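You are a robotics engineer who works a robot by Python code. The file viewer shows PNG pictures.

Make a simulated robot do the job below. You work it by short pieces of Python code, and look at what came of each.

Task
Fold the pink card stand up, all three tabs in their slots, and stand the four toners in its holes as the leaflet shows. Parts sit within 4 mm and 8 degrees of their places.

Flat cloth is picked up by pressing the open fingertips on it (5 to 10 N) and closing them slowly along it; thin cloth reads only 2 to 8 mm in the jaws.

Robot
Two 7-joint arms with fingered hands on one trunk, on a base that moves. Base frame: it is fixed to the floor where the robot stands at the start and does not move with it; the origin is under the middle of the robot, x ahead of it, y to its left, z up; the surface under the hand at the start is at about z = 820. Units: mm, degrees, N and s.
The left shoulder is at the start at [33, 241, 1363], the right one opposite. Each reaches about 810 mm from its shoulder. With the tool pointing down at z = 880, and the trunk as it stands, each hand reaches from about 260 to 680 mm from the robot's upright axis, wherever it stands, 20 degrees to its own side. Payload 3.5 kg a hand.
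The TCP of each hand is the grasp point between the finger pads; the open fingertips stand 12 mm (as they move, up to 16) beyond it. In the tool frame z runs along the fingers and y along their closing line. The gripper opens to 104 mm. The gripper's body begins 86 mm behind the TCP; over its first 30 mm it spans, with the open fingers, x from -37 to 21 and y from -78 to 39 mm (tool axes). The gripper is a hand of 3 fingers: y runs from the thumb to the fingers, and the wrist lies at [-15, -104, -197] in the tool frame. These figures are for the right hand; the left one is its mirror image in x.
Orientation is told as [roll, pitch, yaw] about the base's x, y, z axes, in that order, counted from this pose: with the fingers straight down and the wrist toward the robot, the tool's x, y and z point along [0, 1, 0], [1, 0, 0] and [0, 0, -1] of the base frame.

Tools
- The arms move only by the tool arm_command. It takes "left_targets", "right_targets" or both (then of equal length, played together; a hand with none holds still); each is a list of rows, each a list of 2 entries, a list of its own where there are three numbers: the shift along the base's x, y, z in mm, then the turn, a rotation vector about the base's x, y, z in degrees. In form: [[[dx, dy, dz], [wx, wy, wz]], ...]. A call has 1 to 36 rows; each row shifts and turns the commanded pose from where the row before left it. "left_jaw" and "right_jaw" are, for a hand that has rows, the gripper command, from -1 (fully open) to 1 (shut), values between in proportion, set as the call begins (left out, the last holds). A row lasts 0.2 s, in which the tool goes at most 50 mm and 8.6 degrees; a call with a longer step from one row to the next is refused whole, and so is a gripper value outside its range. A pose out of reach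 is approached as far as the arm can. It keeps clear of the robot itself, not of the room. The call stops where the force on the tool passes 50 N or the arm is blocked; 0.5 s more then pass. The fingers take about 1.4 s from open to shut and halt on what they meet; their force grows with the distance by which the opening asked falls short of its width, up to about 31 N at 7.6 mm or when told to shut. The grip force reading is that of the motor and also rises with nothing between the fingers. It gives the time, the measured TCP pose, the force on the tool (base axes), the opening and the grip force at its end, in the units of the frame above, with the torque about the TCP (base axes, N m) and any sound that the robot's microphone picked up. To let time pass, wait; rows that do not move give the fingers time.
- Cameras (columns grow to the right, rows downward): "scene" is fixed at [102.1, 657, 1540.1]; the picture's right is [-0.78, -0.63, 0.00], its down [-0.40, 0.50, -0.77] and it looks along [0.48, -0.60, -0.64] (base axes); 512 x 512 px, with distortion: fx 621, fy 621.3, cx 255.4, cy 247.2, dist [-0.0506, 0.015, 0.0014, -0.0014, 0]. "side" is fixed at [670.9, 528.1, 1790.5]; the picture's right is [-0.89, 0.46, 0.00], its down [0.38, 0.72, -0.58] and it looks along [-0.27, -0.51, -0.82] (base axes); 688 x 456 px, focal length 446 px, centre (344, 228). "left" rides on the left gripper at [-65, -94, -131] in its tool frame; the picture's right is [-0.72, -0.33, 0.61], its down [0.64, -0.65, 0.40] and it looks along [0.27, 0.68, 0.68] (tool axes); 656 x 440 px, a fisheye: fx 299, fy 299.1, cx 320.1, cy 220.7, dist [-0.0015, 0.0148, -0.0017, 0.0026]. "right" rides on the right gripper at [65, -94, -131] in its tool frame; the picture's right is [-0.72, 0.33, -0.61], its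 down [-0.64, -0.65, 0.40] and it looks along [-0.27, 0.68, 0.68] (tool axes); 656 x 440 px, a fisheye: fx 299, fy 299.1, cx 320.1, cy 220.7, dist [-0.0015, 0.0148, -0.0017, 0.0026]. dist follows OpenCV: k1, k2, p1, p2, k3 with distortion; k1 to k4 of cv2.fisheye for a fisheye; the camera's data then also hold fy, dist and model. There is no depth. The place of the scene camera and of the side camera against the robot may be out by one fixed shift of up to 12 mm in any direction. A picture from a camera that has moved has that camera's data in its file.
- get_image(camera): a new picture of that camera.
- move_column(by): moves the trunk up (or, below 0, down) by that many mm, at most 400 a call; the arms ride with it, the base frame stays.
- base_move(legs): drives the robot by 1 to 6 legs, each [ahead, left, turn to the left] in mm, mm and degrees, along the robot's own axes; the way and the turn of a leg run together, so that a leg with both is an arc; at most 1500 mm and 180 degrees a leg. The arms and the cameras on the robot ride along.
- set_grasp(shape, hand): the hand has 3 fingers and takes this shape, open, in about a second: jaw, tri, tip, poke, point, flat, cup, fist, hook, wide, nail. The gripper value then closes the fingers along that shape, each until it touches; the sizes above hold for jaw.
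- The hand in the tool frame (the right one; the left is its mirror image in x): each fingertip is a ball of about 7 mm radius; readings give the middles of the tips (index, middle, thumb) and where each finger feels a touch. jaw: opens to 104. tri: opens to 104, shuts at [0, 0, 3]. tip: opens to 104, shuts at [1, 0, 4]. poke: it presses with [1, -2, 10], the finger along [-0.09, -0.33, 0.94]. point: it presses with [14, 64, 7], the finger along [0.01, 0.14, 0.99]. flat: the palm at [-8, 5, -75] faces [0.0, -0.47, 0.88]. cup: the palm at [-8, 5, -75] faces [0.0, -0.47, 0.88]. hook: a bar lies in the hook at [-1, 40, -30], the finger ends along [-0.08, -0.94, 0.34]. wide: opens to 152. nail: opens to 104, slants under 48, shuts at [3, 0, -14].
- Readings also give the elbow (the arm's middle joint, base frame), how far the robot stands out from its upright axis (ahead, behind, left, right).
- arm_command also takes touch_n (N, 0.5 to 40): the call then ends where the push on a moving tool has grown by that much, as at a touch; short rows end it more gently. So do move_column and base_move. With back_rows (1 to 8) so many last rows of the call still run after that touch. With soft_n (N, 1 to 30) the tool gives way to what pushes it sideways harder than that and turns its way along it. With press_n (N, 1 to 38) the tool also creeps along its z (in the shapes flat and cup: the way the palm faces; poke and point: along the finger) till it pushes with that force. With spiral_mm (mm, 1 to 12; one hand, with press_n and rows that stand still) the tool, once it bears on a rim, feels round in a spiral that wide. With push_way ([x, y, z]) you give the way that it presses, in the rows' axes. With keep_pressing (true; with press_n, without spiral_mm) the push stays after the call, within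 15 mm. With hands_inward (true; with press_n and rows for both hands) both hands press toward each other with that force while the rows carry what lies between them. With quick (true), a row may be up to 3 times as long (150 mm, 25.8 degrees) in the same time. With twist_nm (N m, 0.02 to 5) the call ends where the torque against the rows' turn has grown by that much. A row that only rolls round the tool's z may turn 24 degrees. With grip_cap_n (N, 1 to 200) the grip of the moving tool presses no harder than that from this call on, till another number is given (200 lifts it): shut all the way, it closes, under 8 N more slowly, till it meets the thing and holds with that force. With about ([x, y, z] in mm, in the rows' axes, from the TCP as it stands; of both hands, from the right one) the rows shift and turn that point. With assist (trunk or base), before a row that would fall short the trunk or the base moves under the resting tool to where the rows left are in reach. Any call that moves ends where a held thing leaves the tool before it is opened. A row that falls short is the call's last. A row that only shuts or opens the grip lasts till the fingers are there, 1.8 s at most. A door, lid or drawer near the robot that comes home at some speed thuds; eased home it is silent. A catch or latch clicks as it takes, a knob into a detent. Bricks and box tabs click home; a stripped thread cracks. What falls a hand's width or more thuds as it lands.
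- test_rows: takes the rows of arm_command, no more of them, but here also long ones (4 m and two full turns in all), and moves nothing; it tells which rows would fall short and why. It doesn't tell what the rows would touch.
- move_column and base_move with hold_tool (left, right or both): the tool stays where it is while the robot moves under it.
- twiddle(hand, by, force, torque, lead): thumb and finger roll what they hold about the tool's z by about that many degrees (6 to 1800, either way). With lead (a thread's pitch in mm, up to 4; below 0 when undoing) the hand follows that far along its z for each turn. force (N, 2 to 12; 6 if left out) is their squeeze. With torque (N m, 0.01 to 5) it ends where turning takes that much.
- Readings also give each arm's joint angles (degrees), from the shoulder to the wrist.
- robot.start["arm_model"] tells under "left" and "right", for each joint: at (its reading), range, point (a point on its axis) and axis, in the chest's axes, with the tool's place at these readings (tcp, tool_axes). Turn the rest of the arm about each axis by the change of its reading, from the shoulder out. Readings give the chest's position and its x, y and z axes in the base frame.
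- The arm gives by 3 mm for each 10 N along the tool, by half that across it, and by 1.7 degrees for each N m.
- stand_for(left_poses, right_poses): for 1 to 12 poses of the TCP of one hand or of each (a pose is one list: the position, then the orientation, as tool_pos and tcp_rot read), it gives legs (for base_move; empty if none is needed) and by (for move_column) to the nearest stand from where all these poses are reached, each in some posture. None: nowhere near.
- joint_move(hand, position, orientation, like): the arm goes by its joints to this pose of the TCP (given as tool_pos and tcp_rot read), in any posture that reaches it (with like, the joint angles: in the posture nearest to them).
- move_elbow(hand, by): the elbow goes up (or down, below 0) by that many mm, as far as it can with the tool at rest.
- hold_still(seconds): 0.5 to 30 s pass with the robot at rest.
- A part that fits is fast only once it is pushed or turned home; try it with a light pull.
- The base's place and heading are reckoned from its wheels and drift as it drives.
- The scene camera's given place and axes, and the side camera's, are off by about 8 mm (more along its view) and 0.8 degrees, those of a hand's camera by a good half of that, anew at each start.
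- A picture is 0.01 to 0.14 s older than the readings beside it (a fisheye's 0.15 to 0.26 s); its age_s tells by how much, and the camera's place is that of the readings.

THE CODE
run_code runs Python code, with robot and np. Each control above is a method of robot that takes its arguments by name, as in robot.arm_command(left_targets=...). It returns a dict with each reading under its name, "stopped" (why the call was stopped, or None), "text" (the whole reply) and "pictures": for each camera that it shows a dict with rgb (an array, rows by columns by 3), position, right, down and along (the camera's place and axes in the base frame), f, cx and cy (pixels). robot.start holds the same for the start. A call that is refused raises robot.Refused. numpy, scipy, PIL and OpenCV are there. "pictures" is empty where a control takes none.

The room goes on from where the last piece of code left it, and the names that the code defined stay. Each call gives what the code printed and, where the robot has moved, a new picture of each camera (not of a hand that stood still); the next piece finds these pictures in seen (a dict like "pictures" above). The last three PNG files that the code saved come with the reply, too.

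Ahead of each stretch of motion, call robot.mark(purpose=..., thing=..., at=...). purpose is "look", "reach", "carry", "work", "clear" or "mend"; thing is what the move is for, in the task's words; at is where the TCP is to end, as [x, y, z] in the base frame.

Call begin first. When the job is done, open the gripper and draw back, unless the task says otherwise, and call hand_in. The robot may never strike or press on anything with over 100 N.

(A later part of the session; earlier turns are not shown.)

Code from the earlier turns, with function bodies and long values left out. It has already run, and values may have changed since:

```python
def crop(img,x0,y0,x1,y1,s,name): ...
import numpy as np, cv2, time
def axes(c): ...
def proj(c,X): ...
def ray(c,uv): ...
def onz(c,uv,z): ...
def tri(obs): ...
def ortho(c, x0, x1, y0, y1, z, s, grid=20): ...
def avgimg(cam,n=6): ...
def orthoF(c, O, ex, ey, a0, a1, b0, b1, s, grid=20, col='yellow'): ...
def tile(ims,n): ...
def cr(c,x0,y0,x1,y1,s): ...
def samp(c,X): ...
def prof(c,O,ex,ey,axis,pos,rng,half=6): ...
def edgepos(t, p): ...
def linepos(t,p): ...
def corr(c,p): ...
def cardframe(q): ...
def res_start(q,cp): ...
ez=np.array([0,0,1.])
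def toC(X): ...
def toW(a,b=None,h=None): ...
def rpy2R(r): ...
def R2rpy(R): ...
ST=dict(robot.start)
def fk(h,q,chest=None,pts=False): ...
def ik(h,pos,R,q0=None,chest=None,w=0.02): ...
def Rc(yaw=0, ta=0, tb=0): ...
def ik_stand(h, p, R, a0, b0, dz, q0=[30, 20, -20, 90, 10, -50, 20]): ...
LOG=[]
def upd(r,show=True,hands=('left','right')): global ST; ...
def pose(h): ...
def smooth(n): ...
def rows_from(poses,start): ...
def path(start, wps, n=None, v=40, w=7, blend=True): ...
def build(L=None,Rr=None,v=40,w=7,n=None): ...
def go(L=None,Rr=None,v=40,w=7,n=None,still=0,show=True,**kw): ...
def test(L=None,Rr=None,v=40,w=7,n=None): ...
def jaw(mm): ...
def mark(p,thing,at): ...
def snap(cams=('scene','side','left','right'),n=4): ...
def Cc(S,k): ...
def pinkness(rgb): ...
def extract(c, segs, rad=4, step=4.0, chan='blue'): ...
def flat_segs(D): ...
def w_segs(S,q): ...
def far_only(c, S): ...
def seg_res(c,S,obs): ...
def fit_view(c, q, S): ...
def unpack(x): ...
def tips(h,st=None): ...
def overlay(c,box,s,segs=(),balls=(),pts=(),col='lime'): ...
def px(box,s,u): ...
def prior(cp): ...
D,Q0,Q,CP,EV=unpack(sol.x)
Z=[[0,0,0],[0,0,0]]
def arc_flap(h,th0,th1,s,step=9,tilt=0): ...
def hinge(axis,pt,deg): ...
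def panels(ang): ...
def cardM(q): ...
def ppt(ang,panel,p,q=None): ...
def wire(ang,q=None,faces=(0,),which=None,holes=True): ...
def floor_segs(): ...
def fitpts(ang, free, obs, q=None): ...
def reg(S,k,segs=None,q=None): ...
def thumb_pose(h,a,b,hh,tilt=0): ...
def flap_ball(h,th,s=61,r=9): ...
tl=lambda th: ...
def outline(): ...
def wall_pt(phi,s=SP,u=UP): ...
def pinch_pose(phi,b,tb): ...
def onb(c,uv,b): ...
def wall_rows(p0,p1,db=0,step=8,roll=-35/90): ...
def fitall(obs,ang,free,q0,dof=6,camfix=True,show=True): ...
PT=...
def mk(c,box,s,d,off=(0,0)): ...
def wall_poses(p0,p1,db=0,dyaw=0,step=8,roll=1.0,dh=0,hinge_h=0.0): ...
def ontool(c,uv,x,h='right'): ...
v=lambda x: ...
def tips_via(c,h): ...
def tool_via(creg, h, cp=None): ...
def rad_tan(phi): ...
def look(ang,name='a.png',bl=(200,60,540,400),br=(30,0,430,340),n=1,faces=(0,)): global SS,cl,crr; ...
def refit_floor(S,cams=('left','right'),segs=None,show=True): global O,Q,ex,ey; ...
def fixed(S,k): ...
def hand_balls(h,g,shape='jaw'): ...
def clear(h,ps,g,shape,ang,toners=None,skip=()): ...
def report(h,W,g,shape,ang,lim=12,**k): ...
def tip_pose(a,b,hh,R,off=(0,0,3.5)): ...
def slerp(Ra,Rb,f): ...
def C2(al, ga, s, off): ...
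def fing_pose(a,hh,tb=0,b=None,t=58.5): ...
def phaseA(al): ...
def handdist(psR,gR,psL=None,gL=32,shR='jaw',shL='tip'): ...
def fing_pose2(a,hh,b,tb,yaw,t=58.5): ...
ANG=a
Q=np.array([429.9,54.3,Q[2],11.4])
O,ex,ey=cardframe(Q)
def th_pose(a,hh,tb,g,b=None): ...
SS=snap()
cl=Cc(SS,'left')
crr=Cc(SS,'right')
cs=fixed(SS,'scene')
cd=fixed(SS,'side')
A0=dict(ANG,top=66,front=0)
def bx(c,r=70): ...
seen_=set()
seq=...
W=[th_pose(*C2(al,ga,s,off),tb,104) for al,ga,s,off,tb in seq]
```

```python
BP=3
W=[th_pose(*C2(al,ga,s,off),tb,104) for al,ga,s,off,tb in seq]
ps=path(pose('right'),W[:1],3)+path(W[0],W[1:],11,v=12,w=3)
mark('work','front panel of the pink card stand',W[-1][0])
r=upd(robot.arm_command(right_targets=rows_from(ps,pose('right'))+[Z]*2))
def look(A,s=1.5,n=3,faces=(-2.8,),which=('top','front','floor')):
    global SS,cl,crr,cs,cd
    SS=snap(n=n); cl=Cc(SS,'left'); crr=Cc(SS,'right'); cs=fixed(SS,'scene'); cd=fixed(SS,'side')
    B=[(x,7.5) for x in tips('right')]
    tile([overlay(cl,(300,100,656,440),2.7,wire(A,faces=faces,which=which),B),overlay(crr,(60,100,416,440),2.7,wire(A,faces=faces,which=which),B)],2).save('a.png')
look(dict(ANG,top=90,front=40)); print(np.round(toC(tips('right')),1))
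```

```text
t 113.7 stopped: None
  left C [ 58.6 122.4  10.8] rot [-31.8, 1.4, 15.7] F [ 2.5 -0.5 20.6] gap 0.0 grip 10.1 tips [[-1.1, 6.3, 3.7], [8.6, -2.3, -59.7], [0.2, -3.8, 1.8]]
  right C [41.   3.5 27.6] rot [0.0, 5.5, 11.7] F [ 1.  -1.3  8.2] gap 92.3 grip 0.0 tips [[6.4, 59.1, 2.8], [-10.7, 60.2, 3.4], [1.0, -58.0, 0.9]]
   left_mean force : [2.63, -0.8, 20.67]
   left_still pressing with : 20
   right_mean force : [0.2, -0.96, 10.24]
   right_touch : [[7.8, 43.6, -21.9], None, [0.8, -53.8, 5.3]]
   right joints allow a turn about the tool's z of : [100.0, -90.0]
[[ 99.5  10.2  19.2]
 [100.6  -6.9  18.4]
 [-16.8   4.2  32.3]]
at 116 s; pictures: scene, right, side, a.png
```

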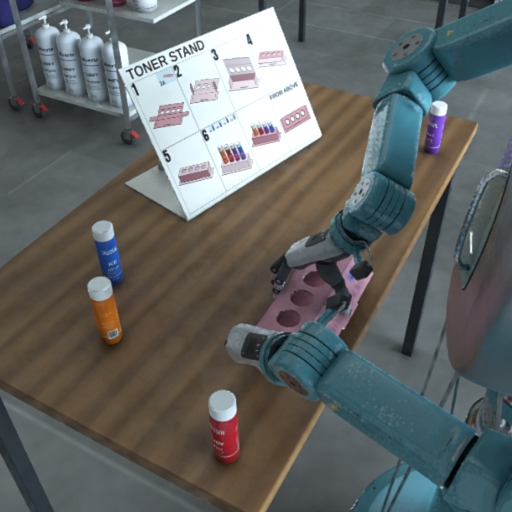

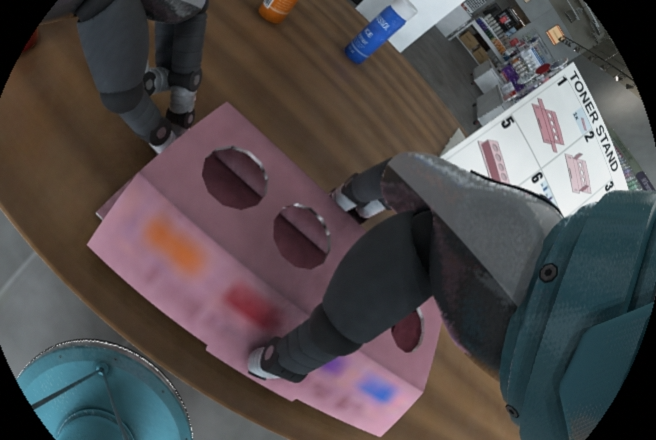

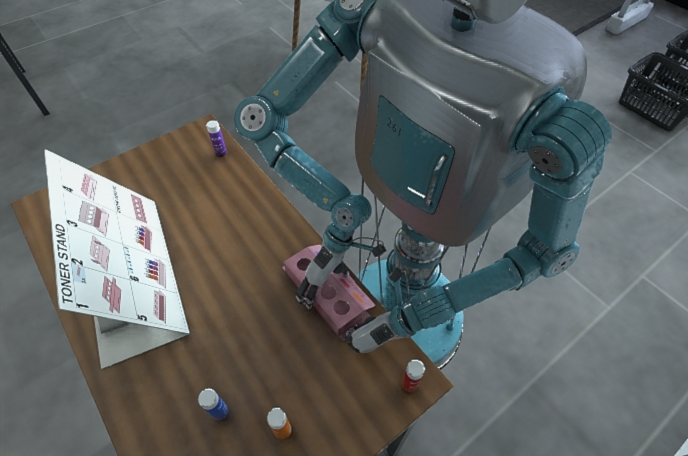

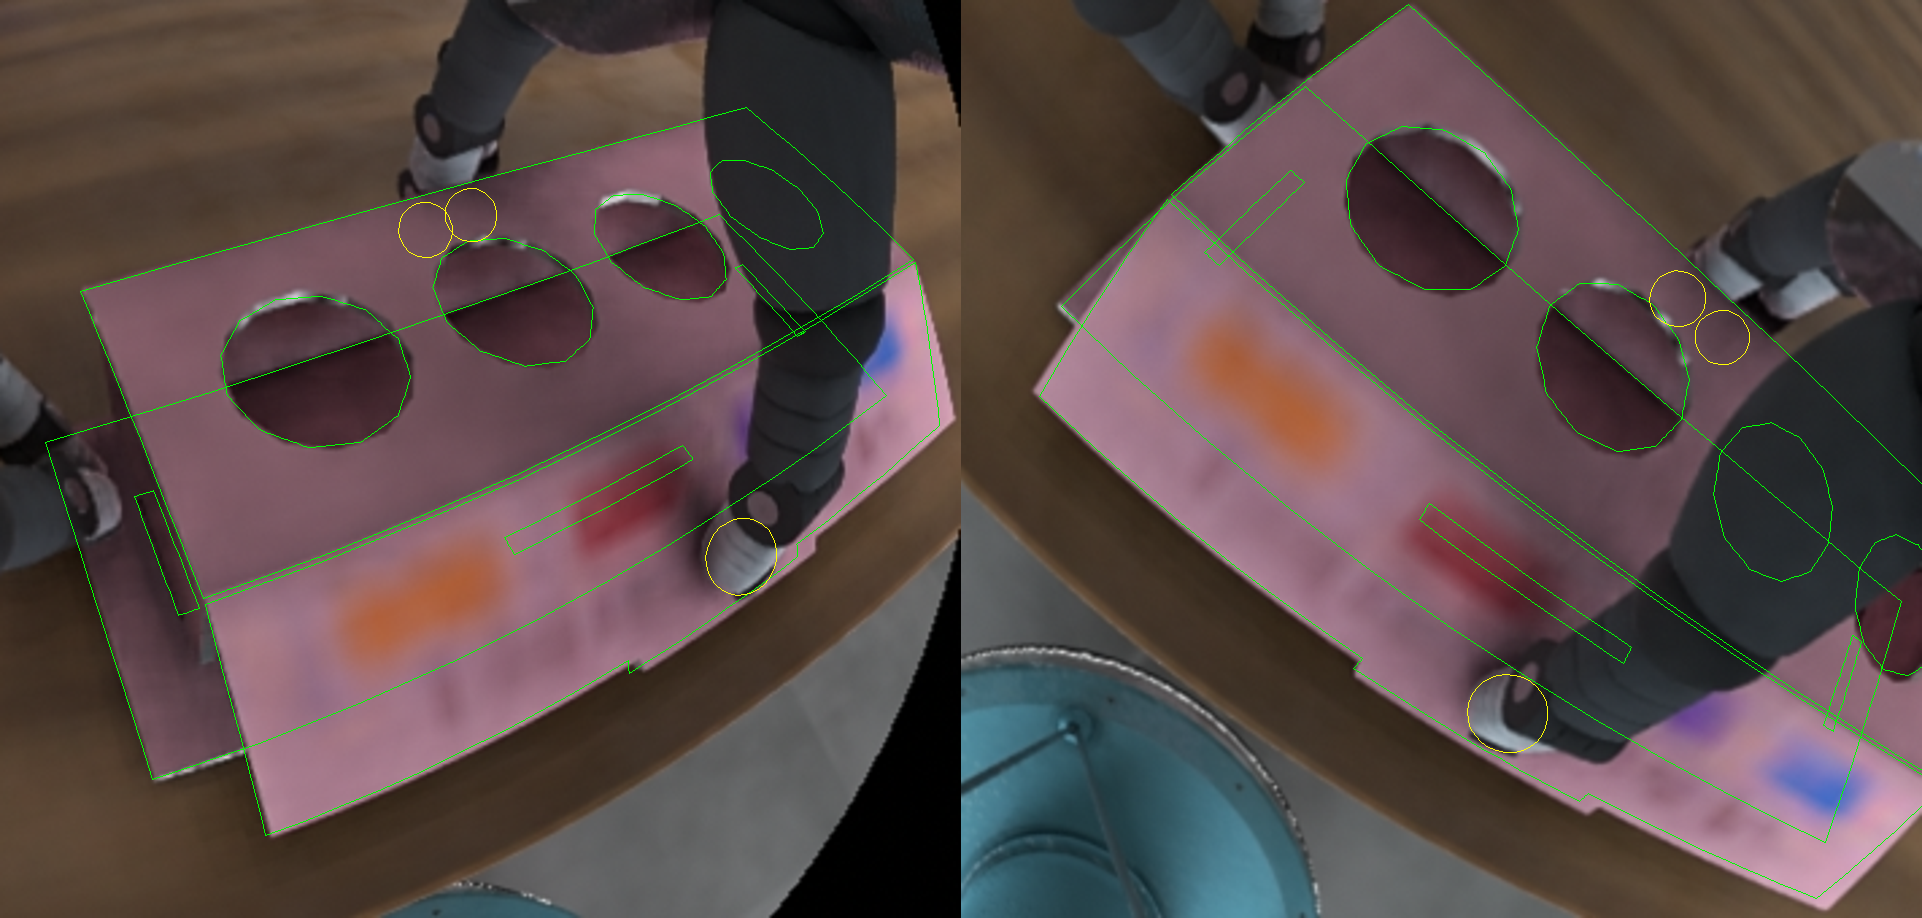

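```python
BL=(300,100,656,440); BR=(60,100,416,440)
obs=mk(cl,BL,2.7,dict(farlo=(270,835),farro=(953,418),c2lo=(80,291),fl=(153,778)))+mk(crr,BR,2.7,dict(farlo=(1035,391),farro=(1827,908),c2lo=(1408,5),fl=(1060,308)),off=(961,0))
q,a=fitall(obs,dict(ANG,top=90,front=36),['top','front'],Q,dof=3)
q,a=fitall(obs,dict(ANG,top=90,front=36),['front'],Q,dof=3)
print(np.round(toC(pose('right')[0]+pose('right')[1]@np.array([7.8,43.6,-21.9])),1),np.round(toC(pose('right')[0]+pose('right')[1]@np.array([0.8,-53.8,5.3])),1))
tile([cr(cl,400,100,540,220,6),cr(crr,300,130,440,250,6),cr(cs,250,220,390,340,6),cr(cd,270,230,410,350,6)],2).save('b.png')
```

```text
origin C [-0.8 -0.   0. ] dyaw -0.2 tilt [0. 0.] {'back': 90.3, 'top': 86.3, 'front': 43.1, 'L': 90, 'R': 90} rms 0.59
origin C [ 0.8 -0.2  0. ] dyaw 0.1 tilt [0. 0.] {'back': 90.3, 'top': 90, 'front': 35.4, 'L': 90, 'R': 90} rms 1.5
[86.5 11.5 45.2] [-13.1   4.   27.5]
at 116 s; pictures: b.png
```

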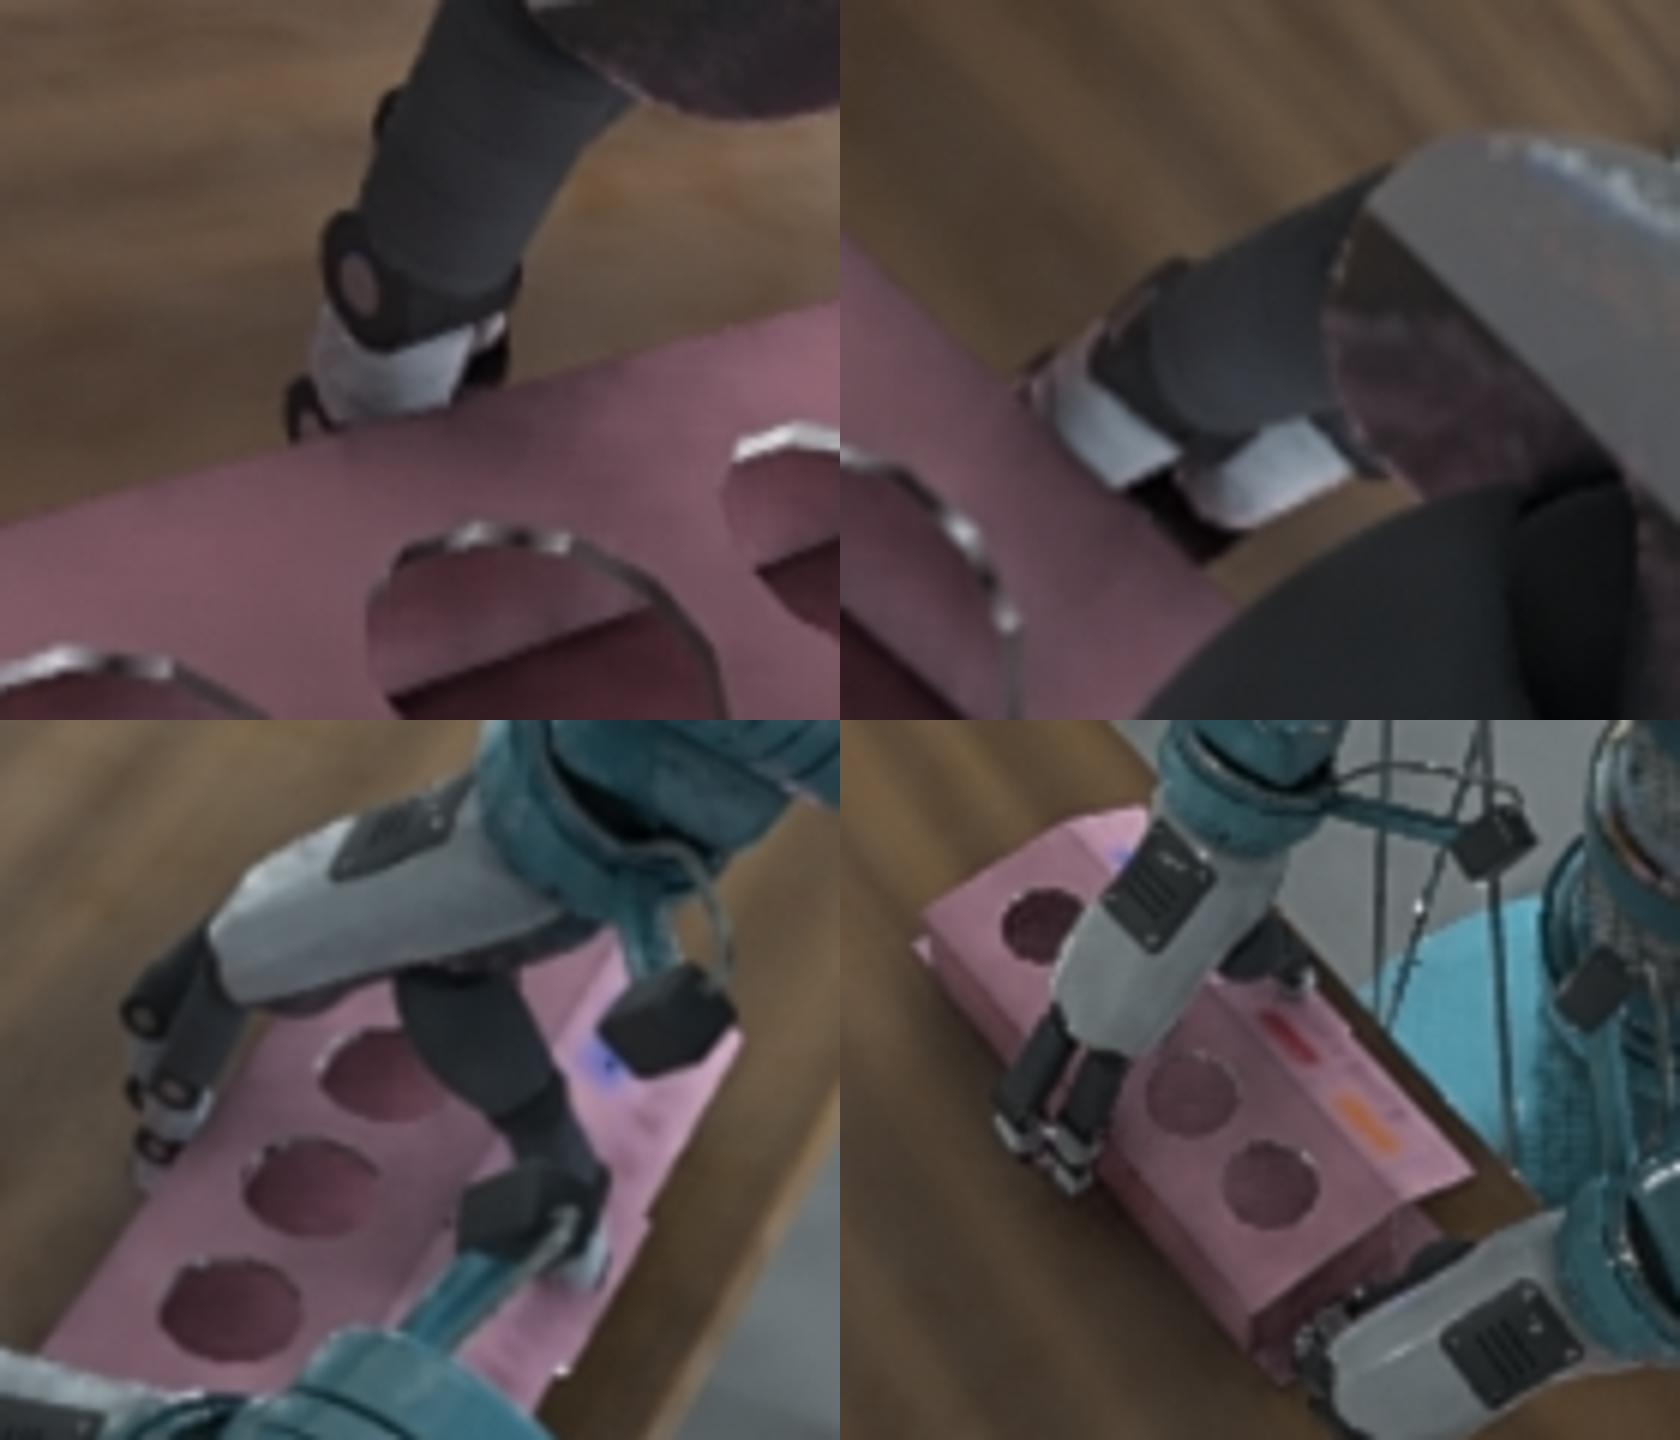

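```python
def crow(da=0,db=0,dh=0,dtb=0,n=1): return [[v((ex*da+ey*db+ez*dh)/n),v(ey*dtb/n)]]*n
r=upd(robot.arm_command(right_targets=crow(2.2,0,-3.6,-2,2)+[Z]*2,right_jaw=jaw(87),grip_cap_n=16))
look(dict(ANG,top=87,front=63)); print(np.round(toC(tips('right')),1))
```

```text
t 118.4 stopped: None
  left C [ 58.5 122.5  10.8] rot [-31.8, 1.4, 15.7] F [ 2.9 -1.1 20.4] gap 0.0 grip 10.0 tips [[-1.1, 6.3, 3.7], [8.6, -2.3, -59.7], [0.2, -3.8, 1.8]]
  right C [42.6  3.7 23.5] rot [0.3, 3.6, 11.5] F [-1.2  0.3  8.1] gap 88.1 grip 5.2 tips [[6.1, 50.3, 3.6], [-11.5, 52.9, 3.9], [0.0, -55.2, 1.2]]
   left_mean force : [1.67, -0.47, 20.28]
   left_still pressing with : 20
   right_mean force : [-1.26, 0.37, 9.53]
   right_touch : [[5.2, 43.7, 4.6], None, [-0.6, -51.2, 5.8]]
   right joints allow a turn about the tool's z of : [100.0, -90.0]
[[ 92.5   9.9  16.8]
 [ 95.1  -7.7  16.2]
 [-12.6   3.6  25.8]]
at 119 s; pictures: scene, right, side, a.png
```

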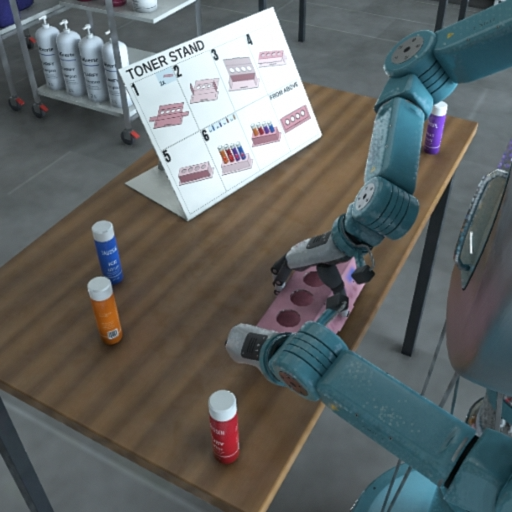

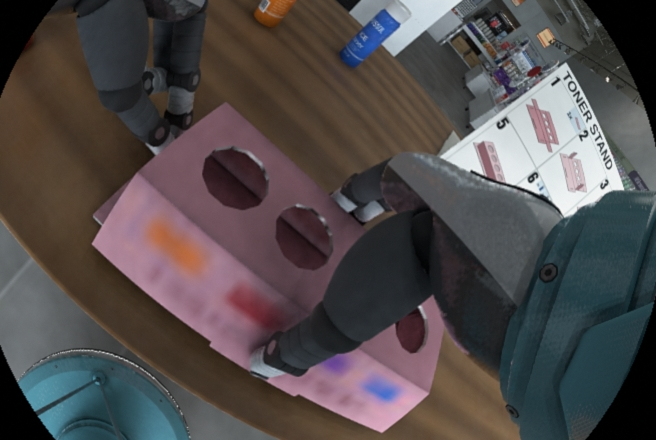

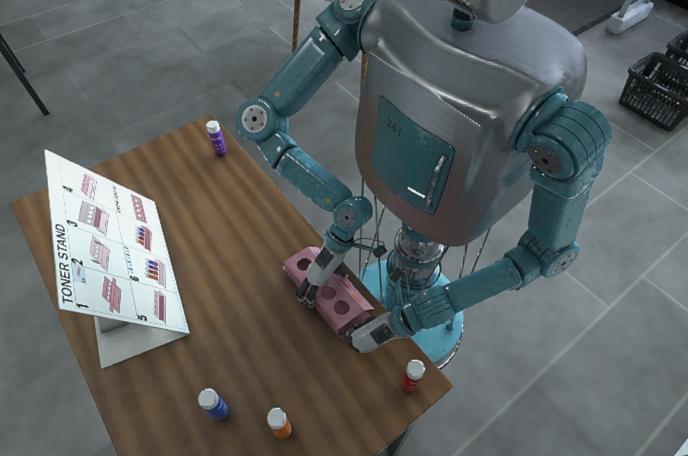

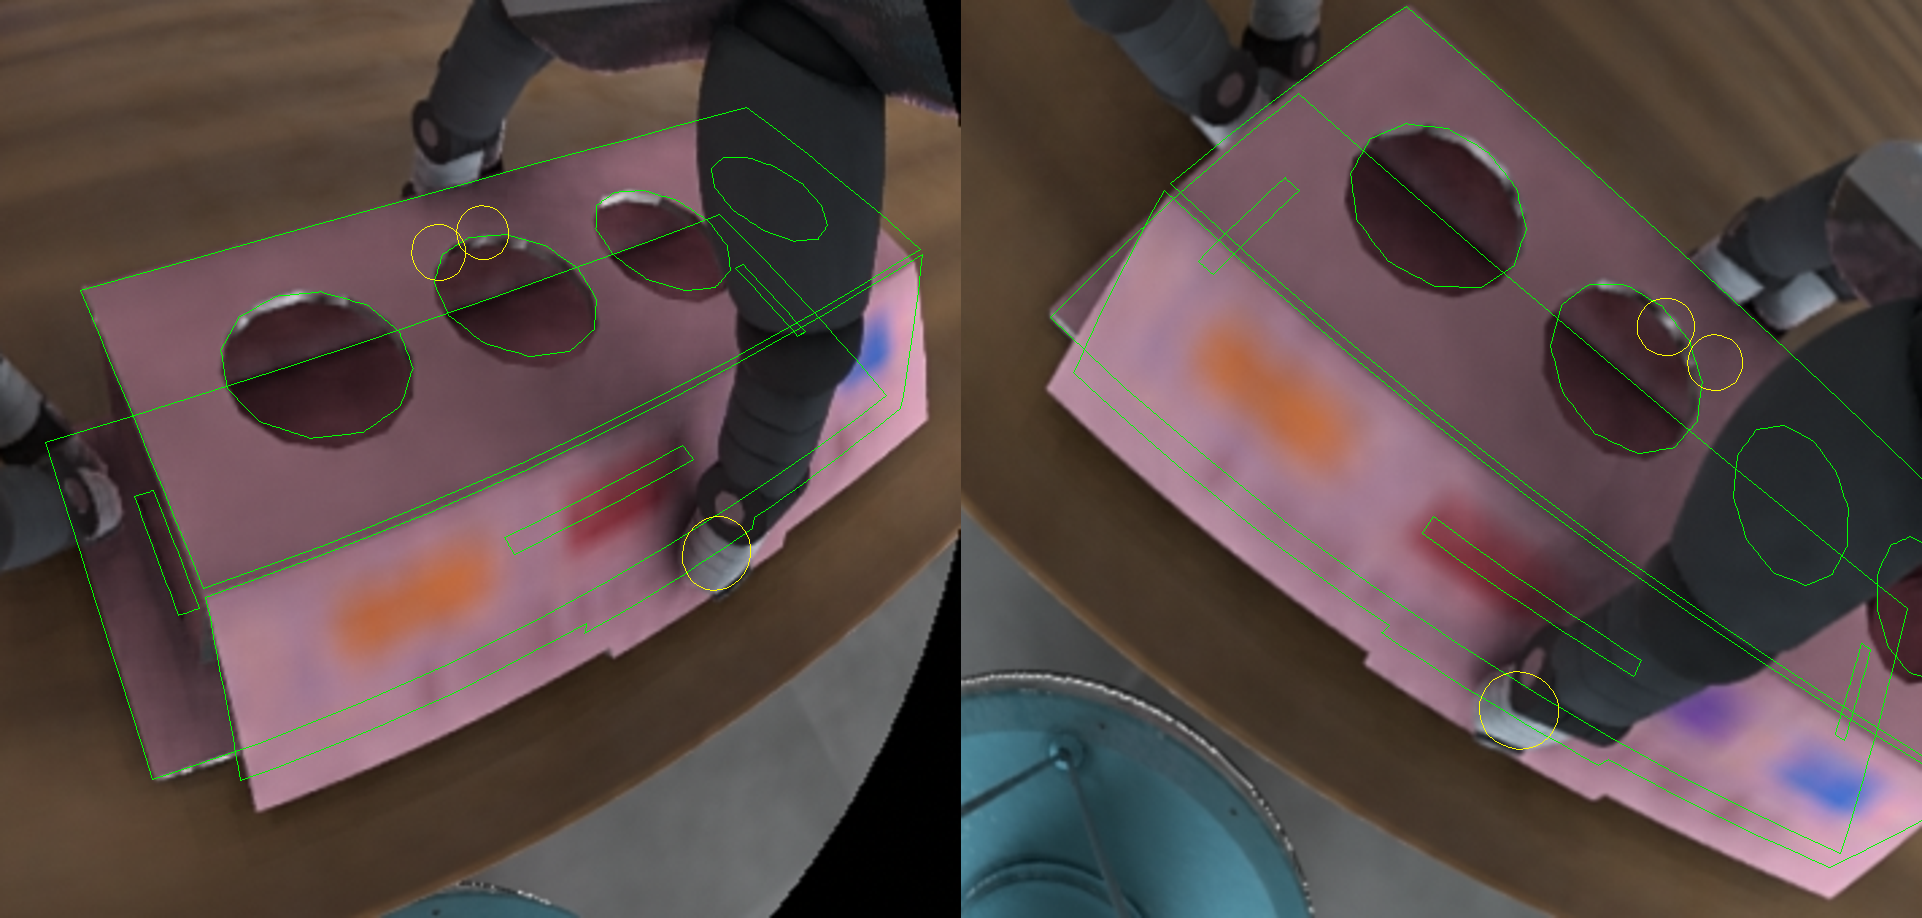

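```python
obs=mk(cl,BL,2.7,dict(farlo=(257,811),farro=(928,420),c2lo=(80,289),fl=(153,779)))+mk(crr,BR,2.7,dict(farlo=(1047,388),farro=(1831,898),c2lo=(1408,8),fl=(1051,317)),off=(961,0))
q,a=fitall(obs,dict(ANG,top=90,front=50),['top','front'],Q,dof=3)
def tabpos(a,q=None): return np.round(toC(ppt(a,'front',(D['tab'],0,-1.4),q)),1)
print(tabpos(a,q))
for nm,uvl,uvr in[('farlo',(257,811),(1047,388)),('farro',(928,420),(1831,898)),('c2lo',(80,289),(1408,8)),('fl',(153,779),(1051,317)),('tabl',(612,657),(1365,664)),('c3l',(206,600),(1170,198)),('c3r',(915,262),(1955,778))]:
    X,e=tri([(cl,px(BL,2.7,uvl)),(crr,px(BR,2.7,np.array(uvr)-(961,0)))]); print(nm,np.round(toC(X),1),e)
print(ST['right_ft_torque'])
```

```text
origin C [-1.  0.  0.] dyaw -0.4 tilt [0. 0.] {'back': 90.3, 'top': 87.1, 'front': 52.5, 'L': 90, 'R': 90} rms 0.74
[-17.2   0.1   9.9]
farlo [-15.7 108.3  15.4] [array([-0. , -0.1]), array([-0.,  0.])]
farro [ -17.4 -105.4   14.9] [array([0.1, 0.4]), array([ 0.3, -0.3])]
c2lo [ 87.9 108.2  44.6] [array([0. , 0.3]), array([ 0.2, -0.2])]
fl [ -0.7 123.3  -2.6] [array([-0. , -0.1]), array([-0.,  0.])]
tabl [-18.2  30.2  12.1] [array([0.1, 0.4]), array([ 0.3, -0.3])]
c3l [ 15.6 107.9  45.1] [array([-0.1, -0.6]), array([-0.4,  0.3])]
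c3r [ 11.9 -90.2  54.6] [array([-0.1, -0.8]), array([-0.6,  0.6])]
[-0.09, 0.35, -0.01]
at 119 s; pictures: none, as the robot has not moved
```

```python
D0=dict(D); D['far']=D['cr3']+44.0; D['tab']=D['cr3']+47.0
for k in list(PT):
    if k.startswith('far'): PT[k]=(PT[k][0],(D['far'],)+PT[k][1][1:])
    if k.startswith('tab'): PT[k]=(PT[k][0],(D['tab'],)+PT[k][1][1:])
r=upd(robot.arm_command(right_targets=crow(4,0,0,0,1)+[Z]*2,right_jaw=jaw(77)))
look(dict(ANG,top=88,front=66)); print(np.round(toC(tips('right')),1))
```

```text
t 119.4 stopped: None
  left C [ 58.5 122.6  10.8] rot [-31.8, 1.4, 15.7] F [ 2.5 -0.2 19.5] gap 0.0 grip 9.8 tips [[-1.1, 6.3, 3.7], [8.6, -2.3, -59.7], [0.2, -3.8, 1.8]]
  right C [44.2  3.  23. ] rot [0.3, 3.6, 11.6] F [-2.9  0.9  6.8] gap 88.0 grip 5.0 tips [[5.6, 47.6, 3.7], [-11.5, 52.9, 3.9], [0.0, -56.1, 2.1]]
   left_mean force : [2.35, -0.58, 20.32]
   left_still pressing with : 20
   right_mean force : [-3.66, -0.34, 7.08]
   right_touch : [[5.8, 41.9, 5.0], None, [-0.1, -51.4, 5.1]]
   right joints allow a turn about the tool's z of : [100.0, -90.0]
[[ 91.4   8.8  16.4]
 [ 96.8  -8.3  15.7]
 [-12.    2.8  24.4]]
at 120 s; pictures: scene, side, a.png
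```

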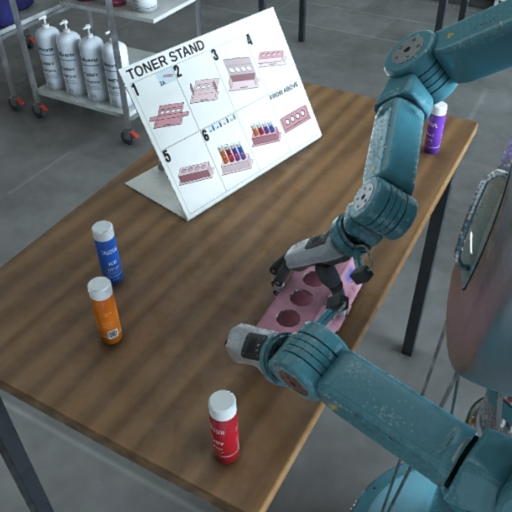

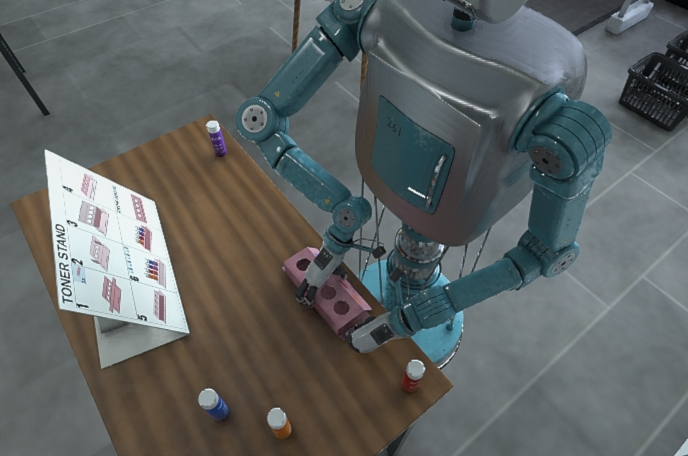

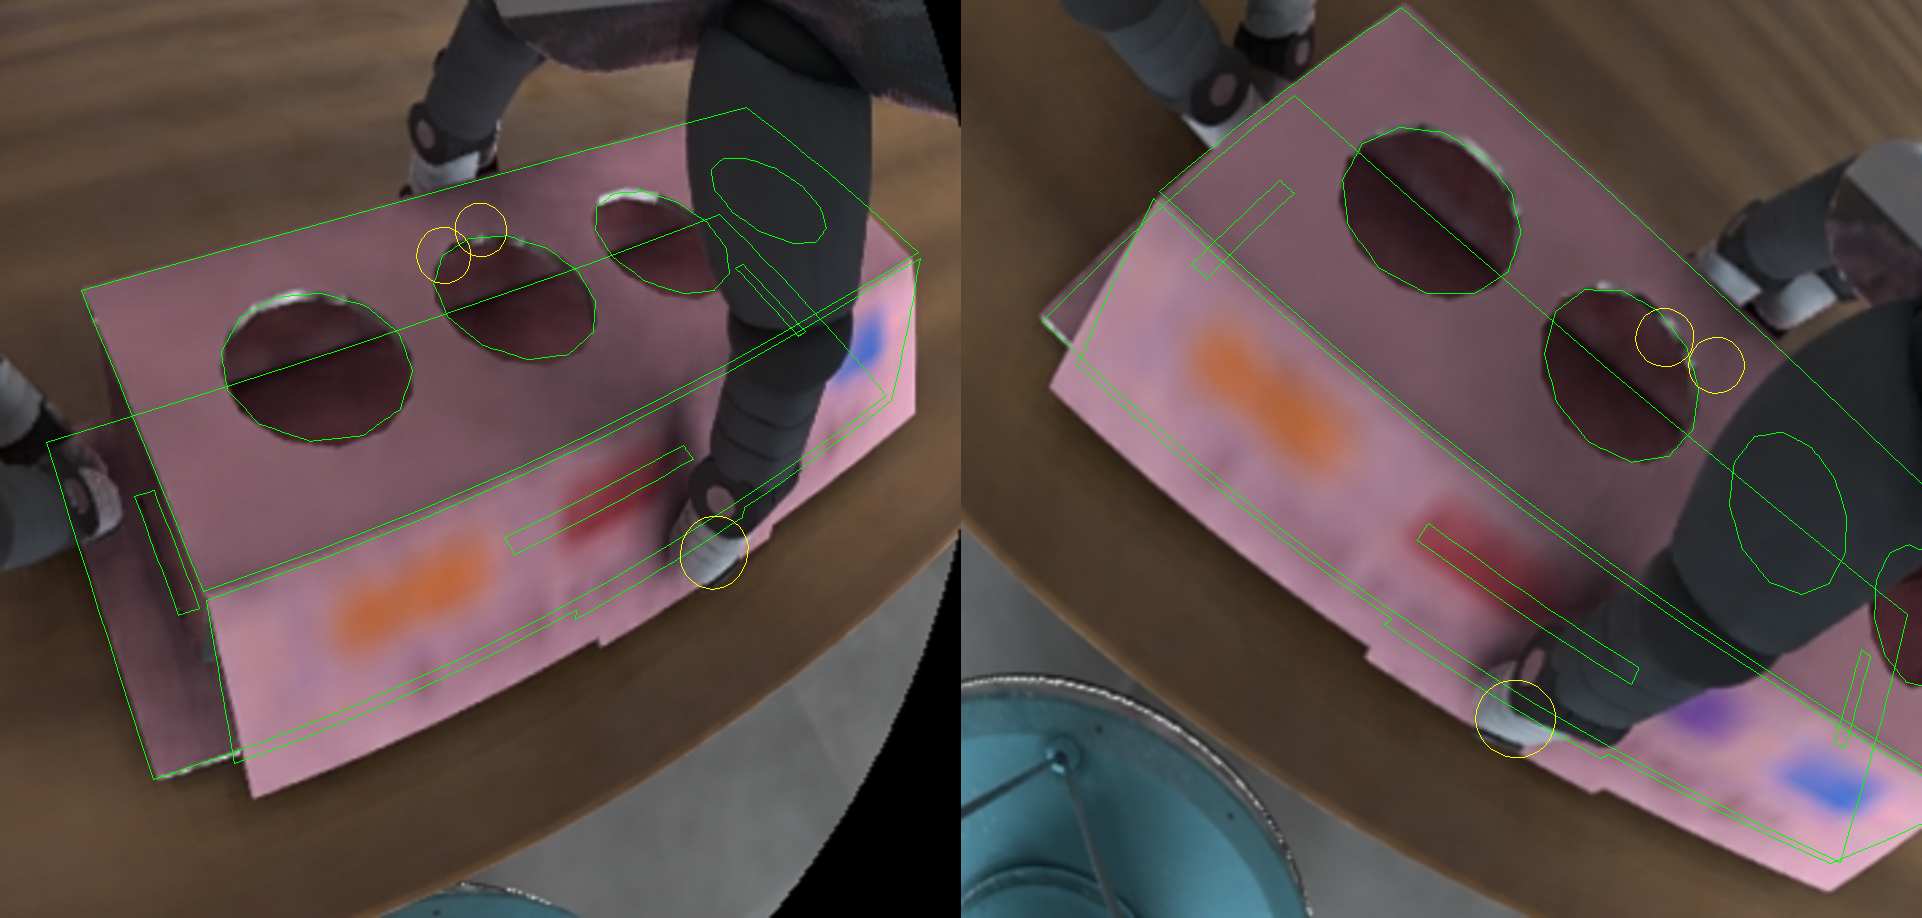

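```python
print(ST['text'])
r=upd(robot.hold_still(seconds=0.5)); print(r['text'])
```

```text
time_s: 119.4
left_tool_pos: [463.0, 186.0, 833.1]
left_tcp_rot: [-31.8, 1.4, 15.7]
left_force: [2.5, 0.3, 19.5]
left_mean force: [2.35, -0.58, 20.32]
left_still pressing with: 20
left_ft_torque: [-0.02, -0.11, -0.04]
left_finger_gap: 0.0
left_grasp_force: 9.8
left_shape: tip
left_fingertips: [[-1.1, 6.3, 3.7], [8.6, -2.3, -59.7], [0.2, -3.8, 1.8]]
left_joint angles: [-12.0, 12.0, -11.0, 110.6, 25.2, -49.5, 23.1]
left_elbow: [53.8, 274.7, 1009.0]
right_tool_pos: [472.6, 66.0, 845.3]
right_tcp_rot: [0.3, 3.6, 11.6]
right_force: [-3.0, 0.3, 6.8]
right_mean force: [-3.66, -0.34, 7.08]
right_ft_torque: [-0.04, 0.27, 0.0]
right_finger_gap: 88.0
right_grasp_force: 5.0
right_shape: jaw
right_fingertips: [[5.6, 47.6, 3.7], [-11.5, 52.9, 3.9], [0.0, -56.1, 2.1]]
right_touch: [[5.8, 41.9, 5.0], -, [-0.1, -51.4, 5.1]]
right_joint angles: [60.6, 11.7, -108.4, 102.7, 18.9, -84.6, 107.9]
right_elbow: [474.5, -220.4, 1132.6]
right joints allow a turn about the tool's z of: [100.0, -90.0]
trunk travel left (down, up): [-399.0, 356.0]
robot x, y, heading: [128.7, -8.3, 12.3]
stands out: [428.0, 240.0, 356.0, 333.0]
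chest position: [151.8, -8.6, 1304.4]
chest axes: [[0.9751, 0.2131, -0.0607], [-0.2135, 0.977, 0.0004], [0.0593, 0.0126, 0.9982]]
t 120.2 stopped: None
  left C [ 58.5 122.6  10.8] rot [-31.8, 1.4, 15.7] F [ 2.1 -2.1 19.1] gap 0.0 grip 9.8 tips [[-1.1, 6.3, 3.7], [8.6, -2.3, -59.7], [0.2, -3.8, 1.8]]
  right C [44.2  2.9 22.7] rot [0.4, 3.4, 11.6] F [-2.9  0.6  6. ] gap 87.5 grip 5.5 tips [[5.6, 47.6, 3.7], [-11.5, 52.9, 3.9], [-0.2, -55.1, 2.4]]
   left_mean force : [2.88, -0.95, 19.93]
   left_still pressing with : 20
   right_mean force : [-4.29, -0.32, 6.6]
   right_touch : [[5.9, 41.7, 4.9], None, [0.1, -50.0, 6.2]]
time_s: 120.2
left_tool_pos: [463.0, 186.0, 833.1]
left_tcp_rot: [-31.8, 1.4, 15.7]
left_force: [2.5, -1.6, 19.1]
left_mean force: [2.88, -0.95, 19.93]
left_still pressing with: 20
left_ft_torque: [-0.06, -0.07, 0.0]
left_finger_gap: 0.0
left_grasp_force: 9.8
left_shape: tip
left_fingertips: [[-1.1, 6.3, 3.7], [8.6, -2.3, -59.7], [0.2, -3.8, 1.8]]
left_joint angles: [-12.0, 12.0, -11.0, 110.6, 25.2, -49.5, 23.2]
left_elbow: [53.8, 274.7, 1009.0]
right_tool_pos: [472.6, 65.9, 845.0]
right_tcp_rot: [0.4, 3.4, 11.6]
right_force: [-3.0, 0.0, 6.0]
right_mean force: [-4.29, -0.32, 6.6]
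right_ft_torque: [-0.05, 0.23, 0.03]
right_finger_gap: 87.5
right_grasp_force: 5.5
right_shape: jaw
right_fingertips: [[5.6, 47.6, 3.7], [-11.5, 52.9, 3.9], [-0.2, -55.1, 2.4]]
right_touch: [[5.9, 41.7, 4.9], -, [0.1, -50.0, 6.2]]
right_joint angles: [60.6, 11.7, -108.5, 102.7, 18.7, -84.6, 108.0]
right_elbow: [474.3, -220.0, 1132.2]
trunk travel left (down, up): [-399.0, 356.0]
robot x, y, heading: [128.7, -8.3, 12.3]
stands out: [428.0, 240.0, 356.0, 333.0]
chest position: [151.8, -8.6, 1304.4]
chest axes: [[0.9751, 0.2131, -0.0607], [-0.2135, 0.977, 0.0004], [0.0594, 0.0126, 0.9982]]
at 120 s; pictures: scene, side
```

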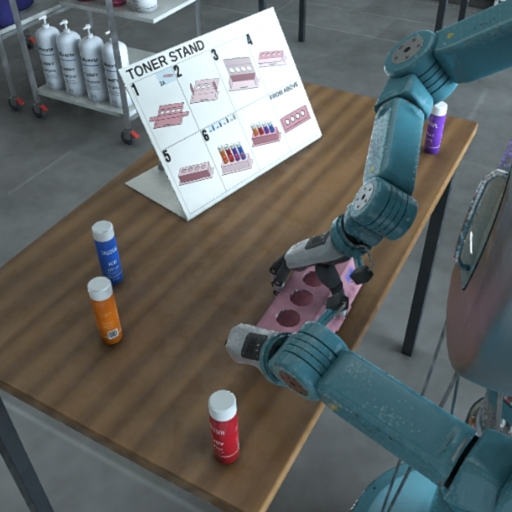

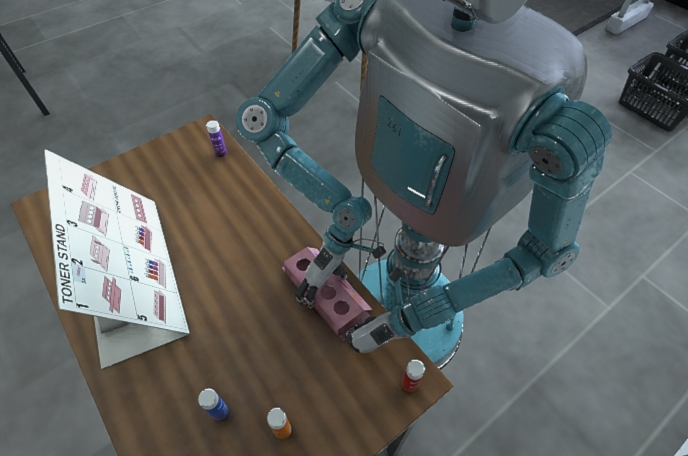

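```python
r=upd(robot.arm_command(right_targets=[Z]+crow(2,0,0,0,2)+[Z]*3,right_jaw=1.0,grip_cap_n=15))
look(dict(ANG,top=88,front=66)); print(np.round(toC(tips('right')),1),ST['right_ft_torque'])
```

```text
t 121.5 stopped: None
  left C [ 60.2 122.3  12.5] rot [-31.7, 1.4, 15.8] F [ 1.2 -0.6 19.6] gap 0.0 grip 10.3 tips [[-1.1, 6.3, 3.7], [8.6, -2.3, -59.7], [-1.8, -2.2, 1.0]]
  right C [46.7  3.2 21. ] rot [0.1, 3.3, 11.7] F [-2.8  1.3  4.9] gap 87.6 grip 4.9 tips [[7.3, 47.6, 4.5], [-11.5, 52.9, 3.9], [-1.3, -54.0, 1.3]]
   left_mean force : [2.09, -0.2, 19.67]
   left_still pressing with : 20
   right_mean force : [-2.69, -0.53, 5.63]
   right_touch : [[6.9, 43.3, 4.6], None, [-0.7, -50.3, 5.1]]
   right joints allow a turn about the tool's z of : [100.0, -90.0]
[[93.9 10.8 13.8]
 [99.3 -8.  14. ]
 [-7.3  1.7 22.8]] [-0.04, 0.22, 0.1]
at 122 s; pictures: scene, side, a.png
```

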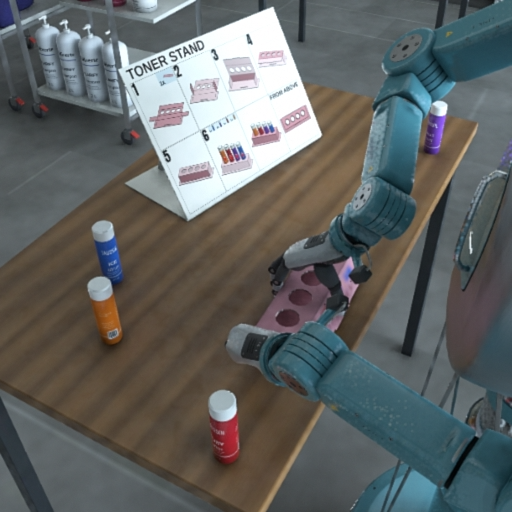

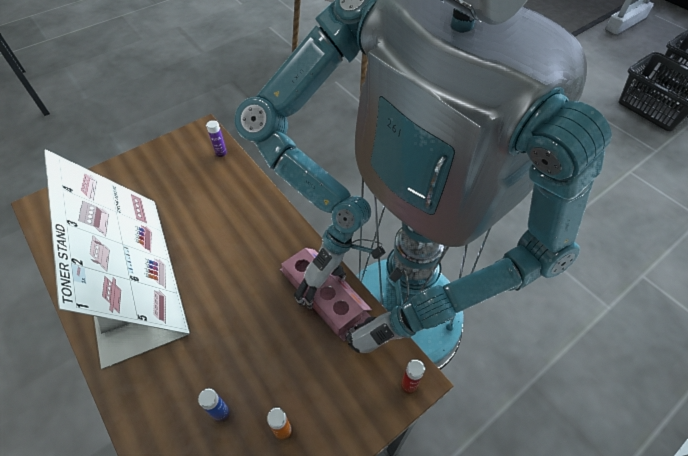

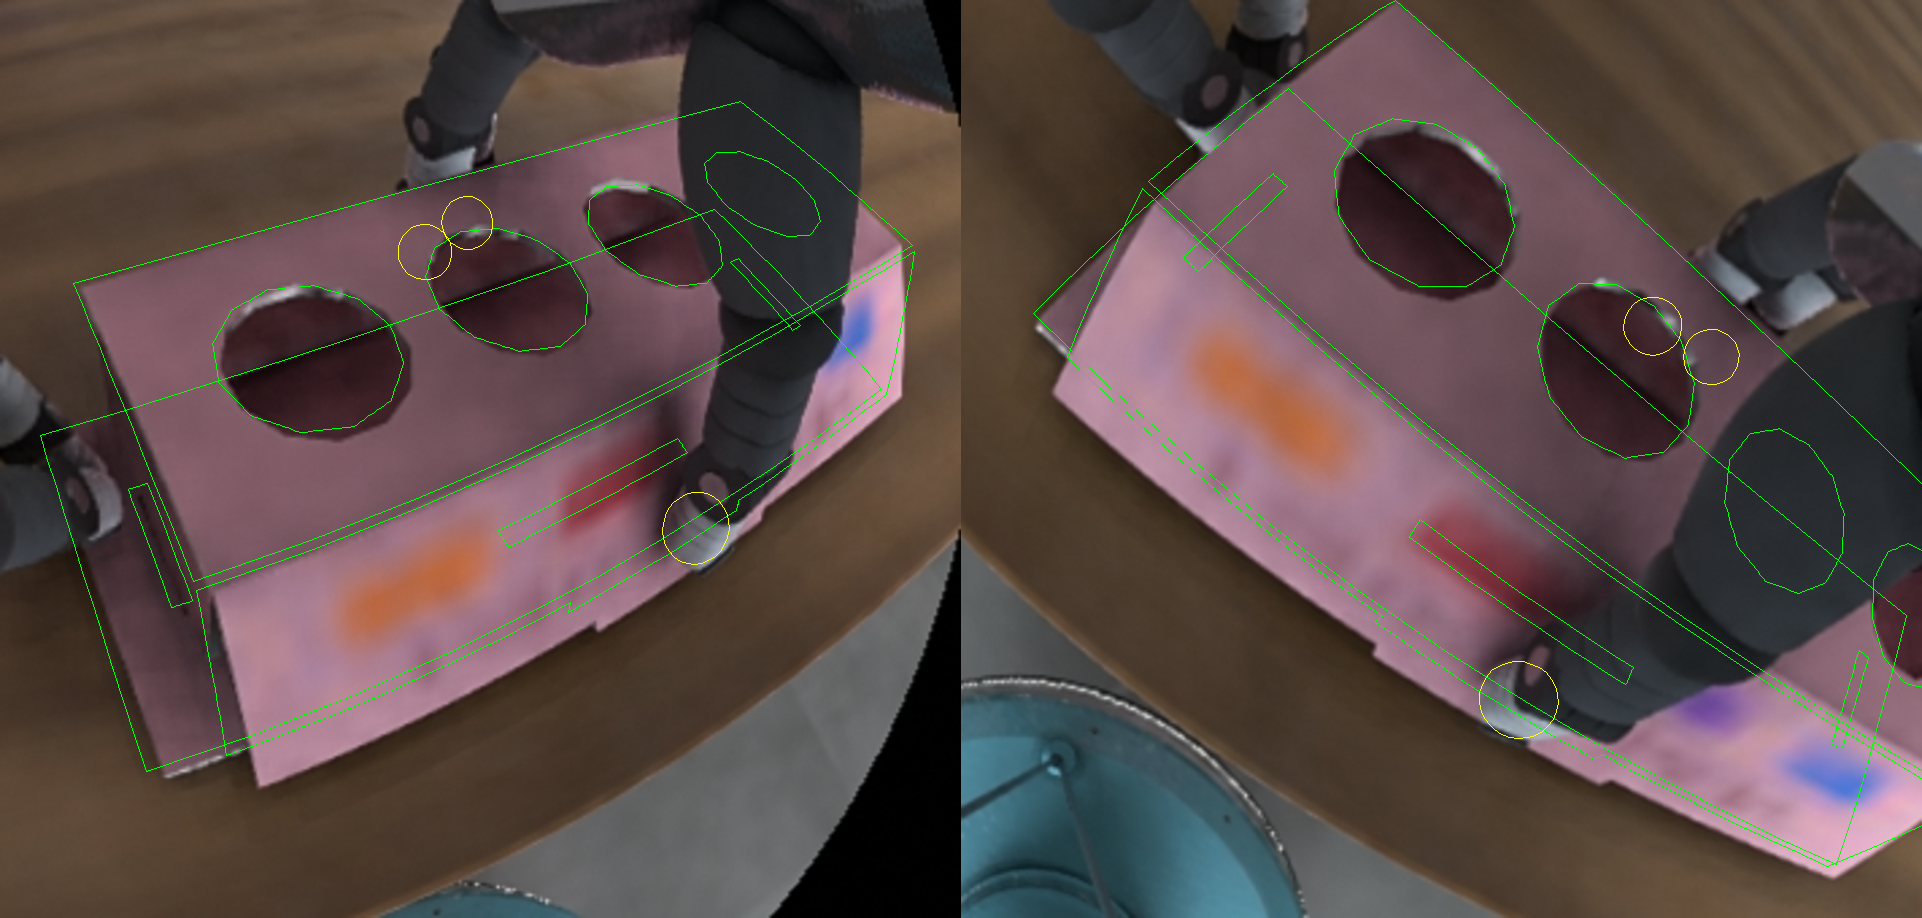

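```python
mark('work','front panel of the pink card stand',pose('right')[0])
r=upd(robot.arm_command(right_targets=crow(-2,0,0,0,1)+[Z],right_jaw=jaw(93)))
r=upd(robot.arm_command(right_targets=[Z]+crow(4,0,0,0,3)+[Z]*2,right_jaw=1.0,grip_cap_n=15))
look(dict(ANG,top=88,front=66)); print(np.round(toC(tips('right')),1),ST['right_ft_torque'])
```

```text
t 122.4 stopped: None
  left C [ 60.3 122.3  12.5] rot [-31.7, 1.4, 15.7] F [ 1.  -0.3 20. ] gap 0.0 grip 10.1 tips [[-1.1, 6.3, 3.7], [8.6, -2.3, -59.7], [-1.8, -2.2, 1.0]]
  right C [46.9  3.2 20.5] rot [0.1, 3.3, 11.5] F [ 0.1 -0.   3.9] gap 91.9 grip 0.1 tips [[8.0, 49.9, 4.5], [-11.4, 54.4, 4.8], [-1.5, -60.3, 0.6]]
   left_still pressing with : 20
   right_touch : [None, None, [-1.2, -54.3, 5.3]]
   right joints allow a turn about the tool's z of : [100.0, -90.0]
t 124.3 stopped: None
  left C [ 60.3 122.4  12.5] rot [-31.8, 1.4, 15.7] F [ 1.6 -0.1 19.8] gap 0.0 grip 9.9 tips [[-1.1, 6.3, 3.7], [8.6, -2.3, -59.7], [-1.8, -2.2, 1.0]]
  right C [50.3  0.7 20.1] rot [0.1, 2.9, 11.5] F [-1.1  2.6  0.7] gap 84.0 grip 11.2 tips [[5.9, 43.6, 4.1], [-10.6, 44.7, 3.3], [-1.0, -57.6, 2.0]]
   left_mean force : [1.56, -0.77, 19.99]
   left_still pressing with : 20
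   right_mean force : [-0.99, 0.91, 1.04]
   right_touch : [[6.5, 39.2, 4.2], [-10.7, 38.9, 3.7], [-1.7, -53.0, 5.4]]
   right joints allow a turn about the tool's z of : [110.0, -90.0]
[[93.7  6.6 13.8]
 [94.8 -9.9 14.5]
 [-7.3 -0.4 21. ]] [0.04, -0.03, 0.04]
at 125 s; pictures: scene, right, side, a.png
```

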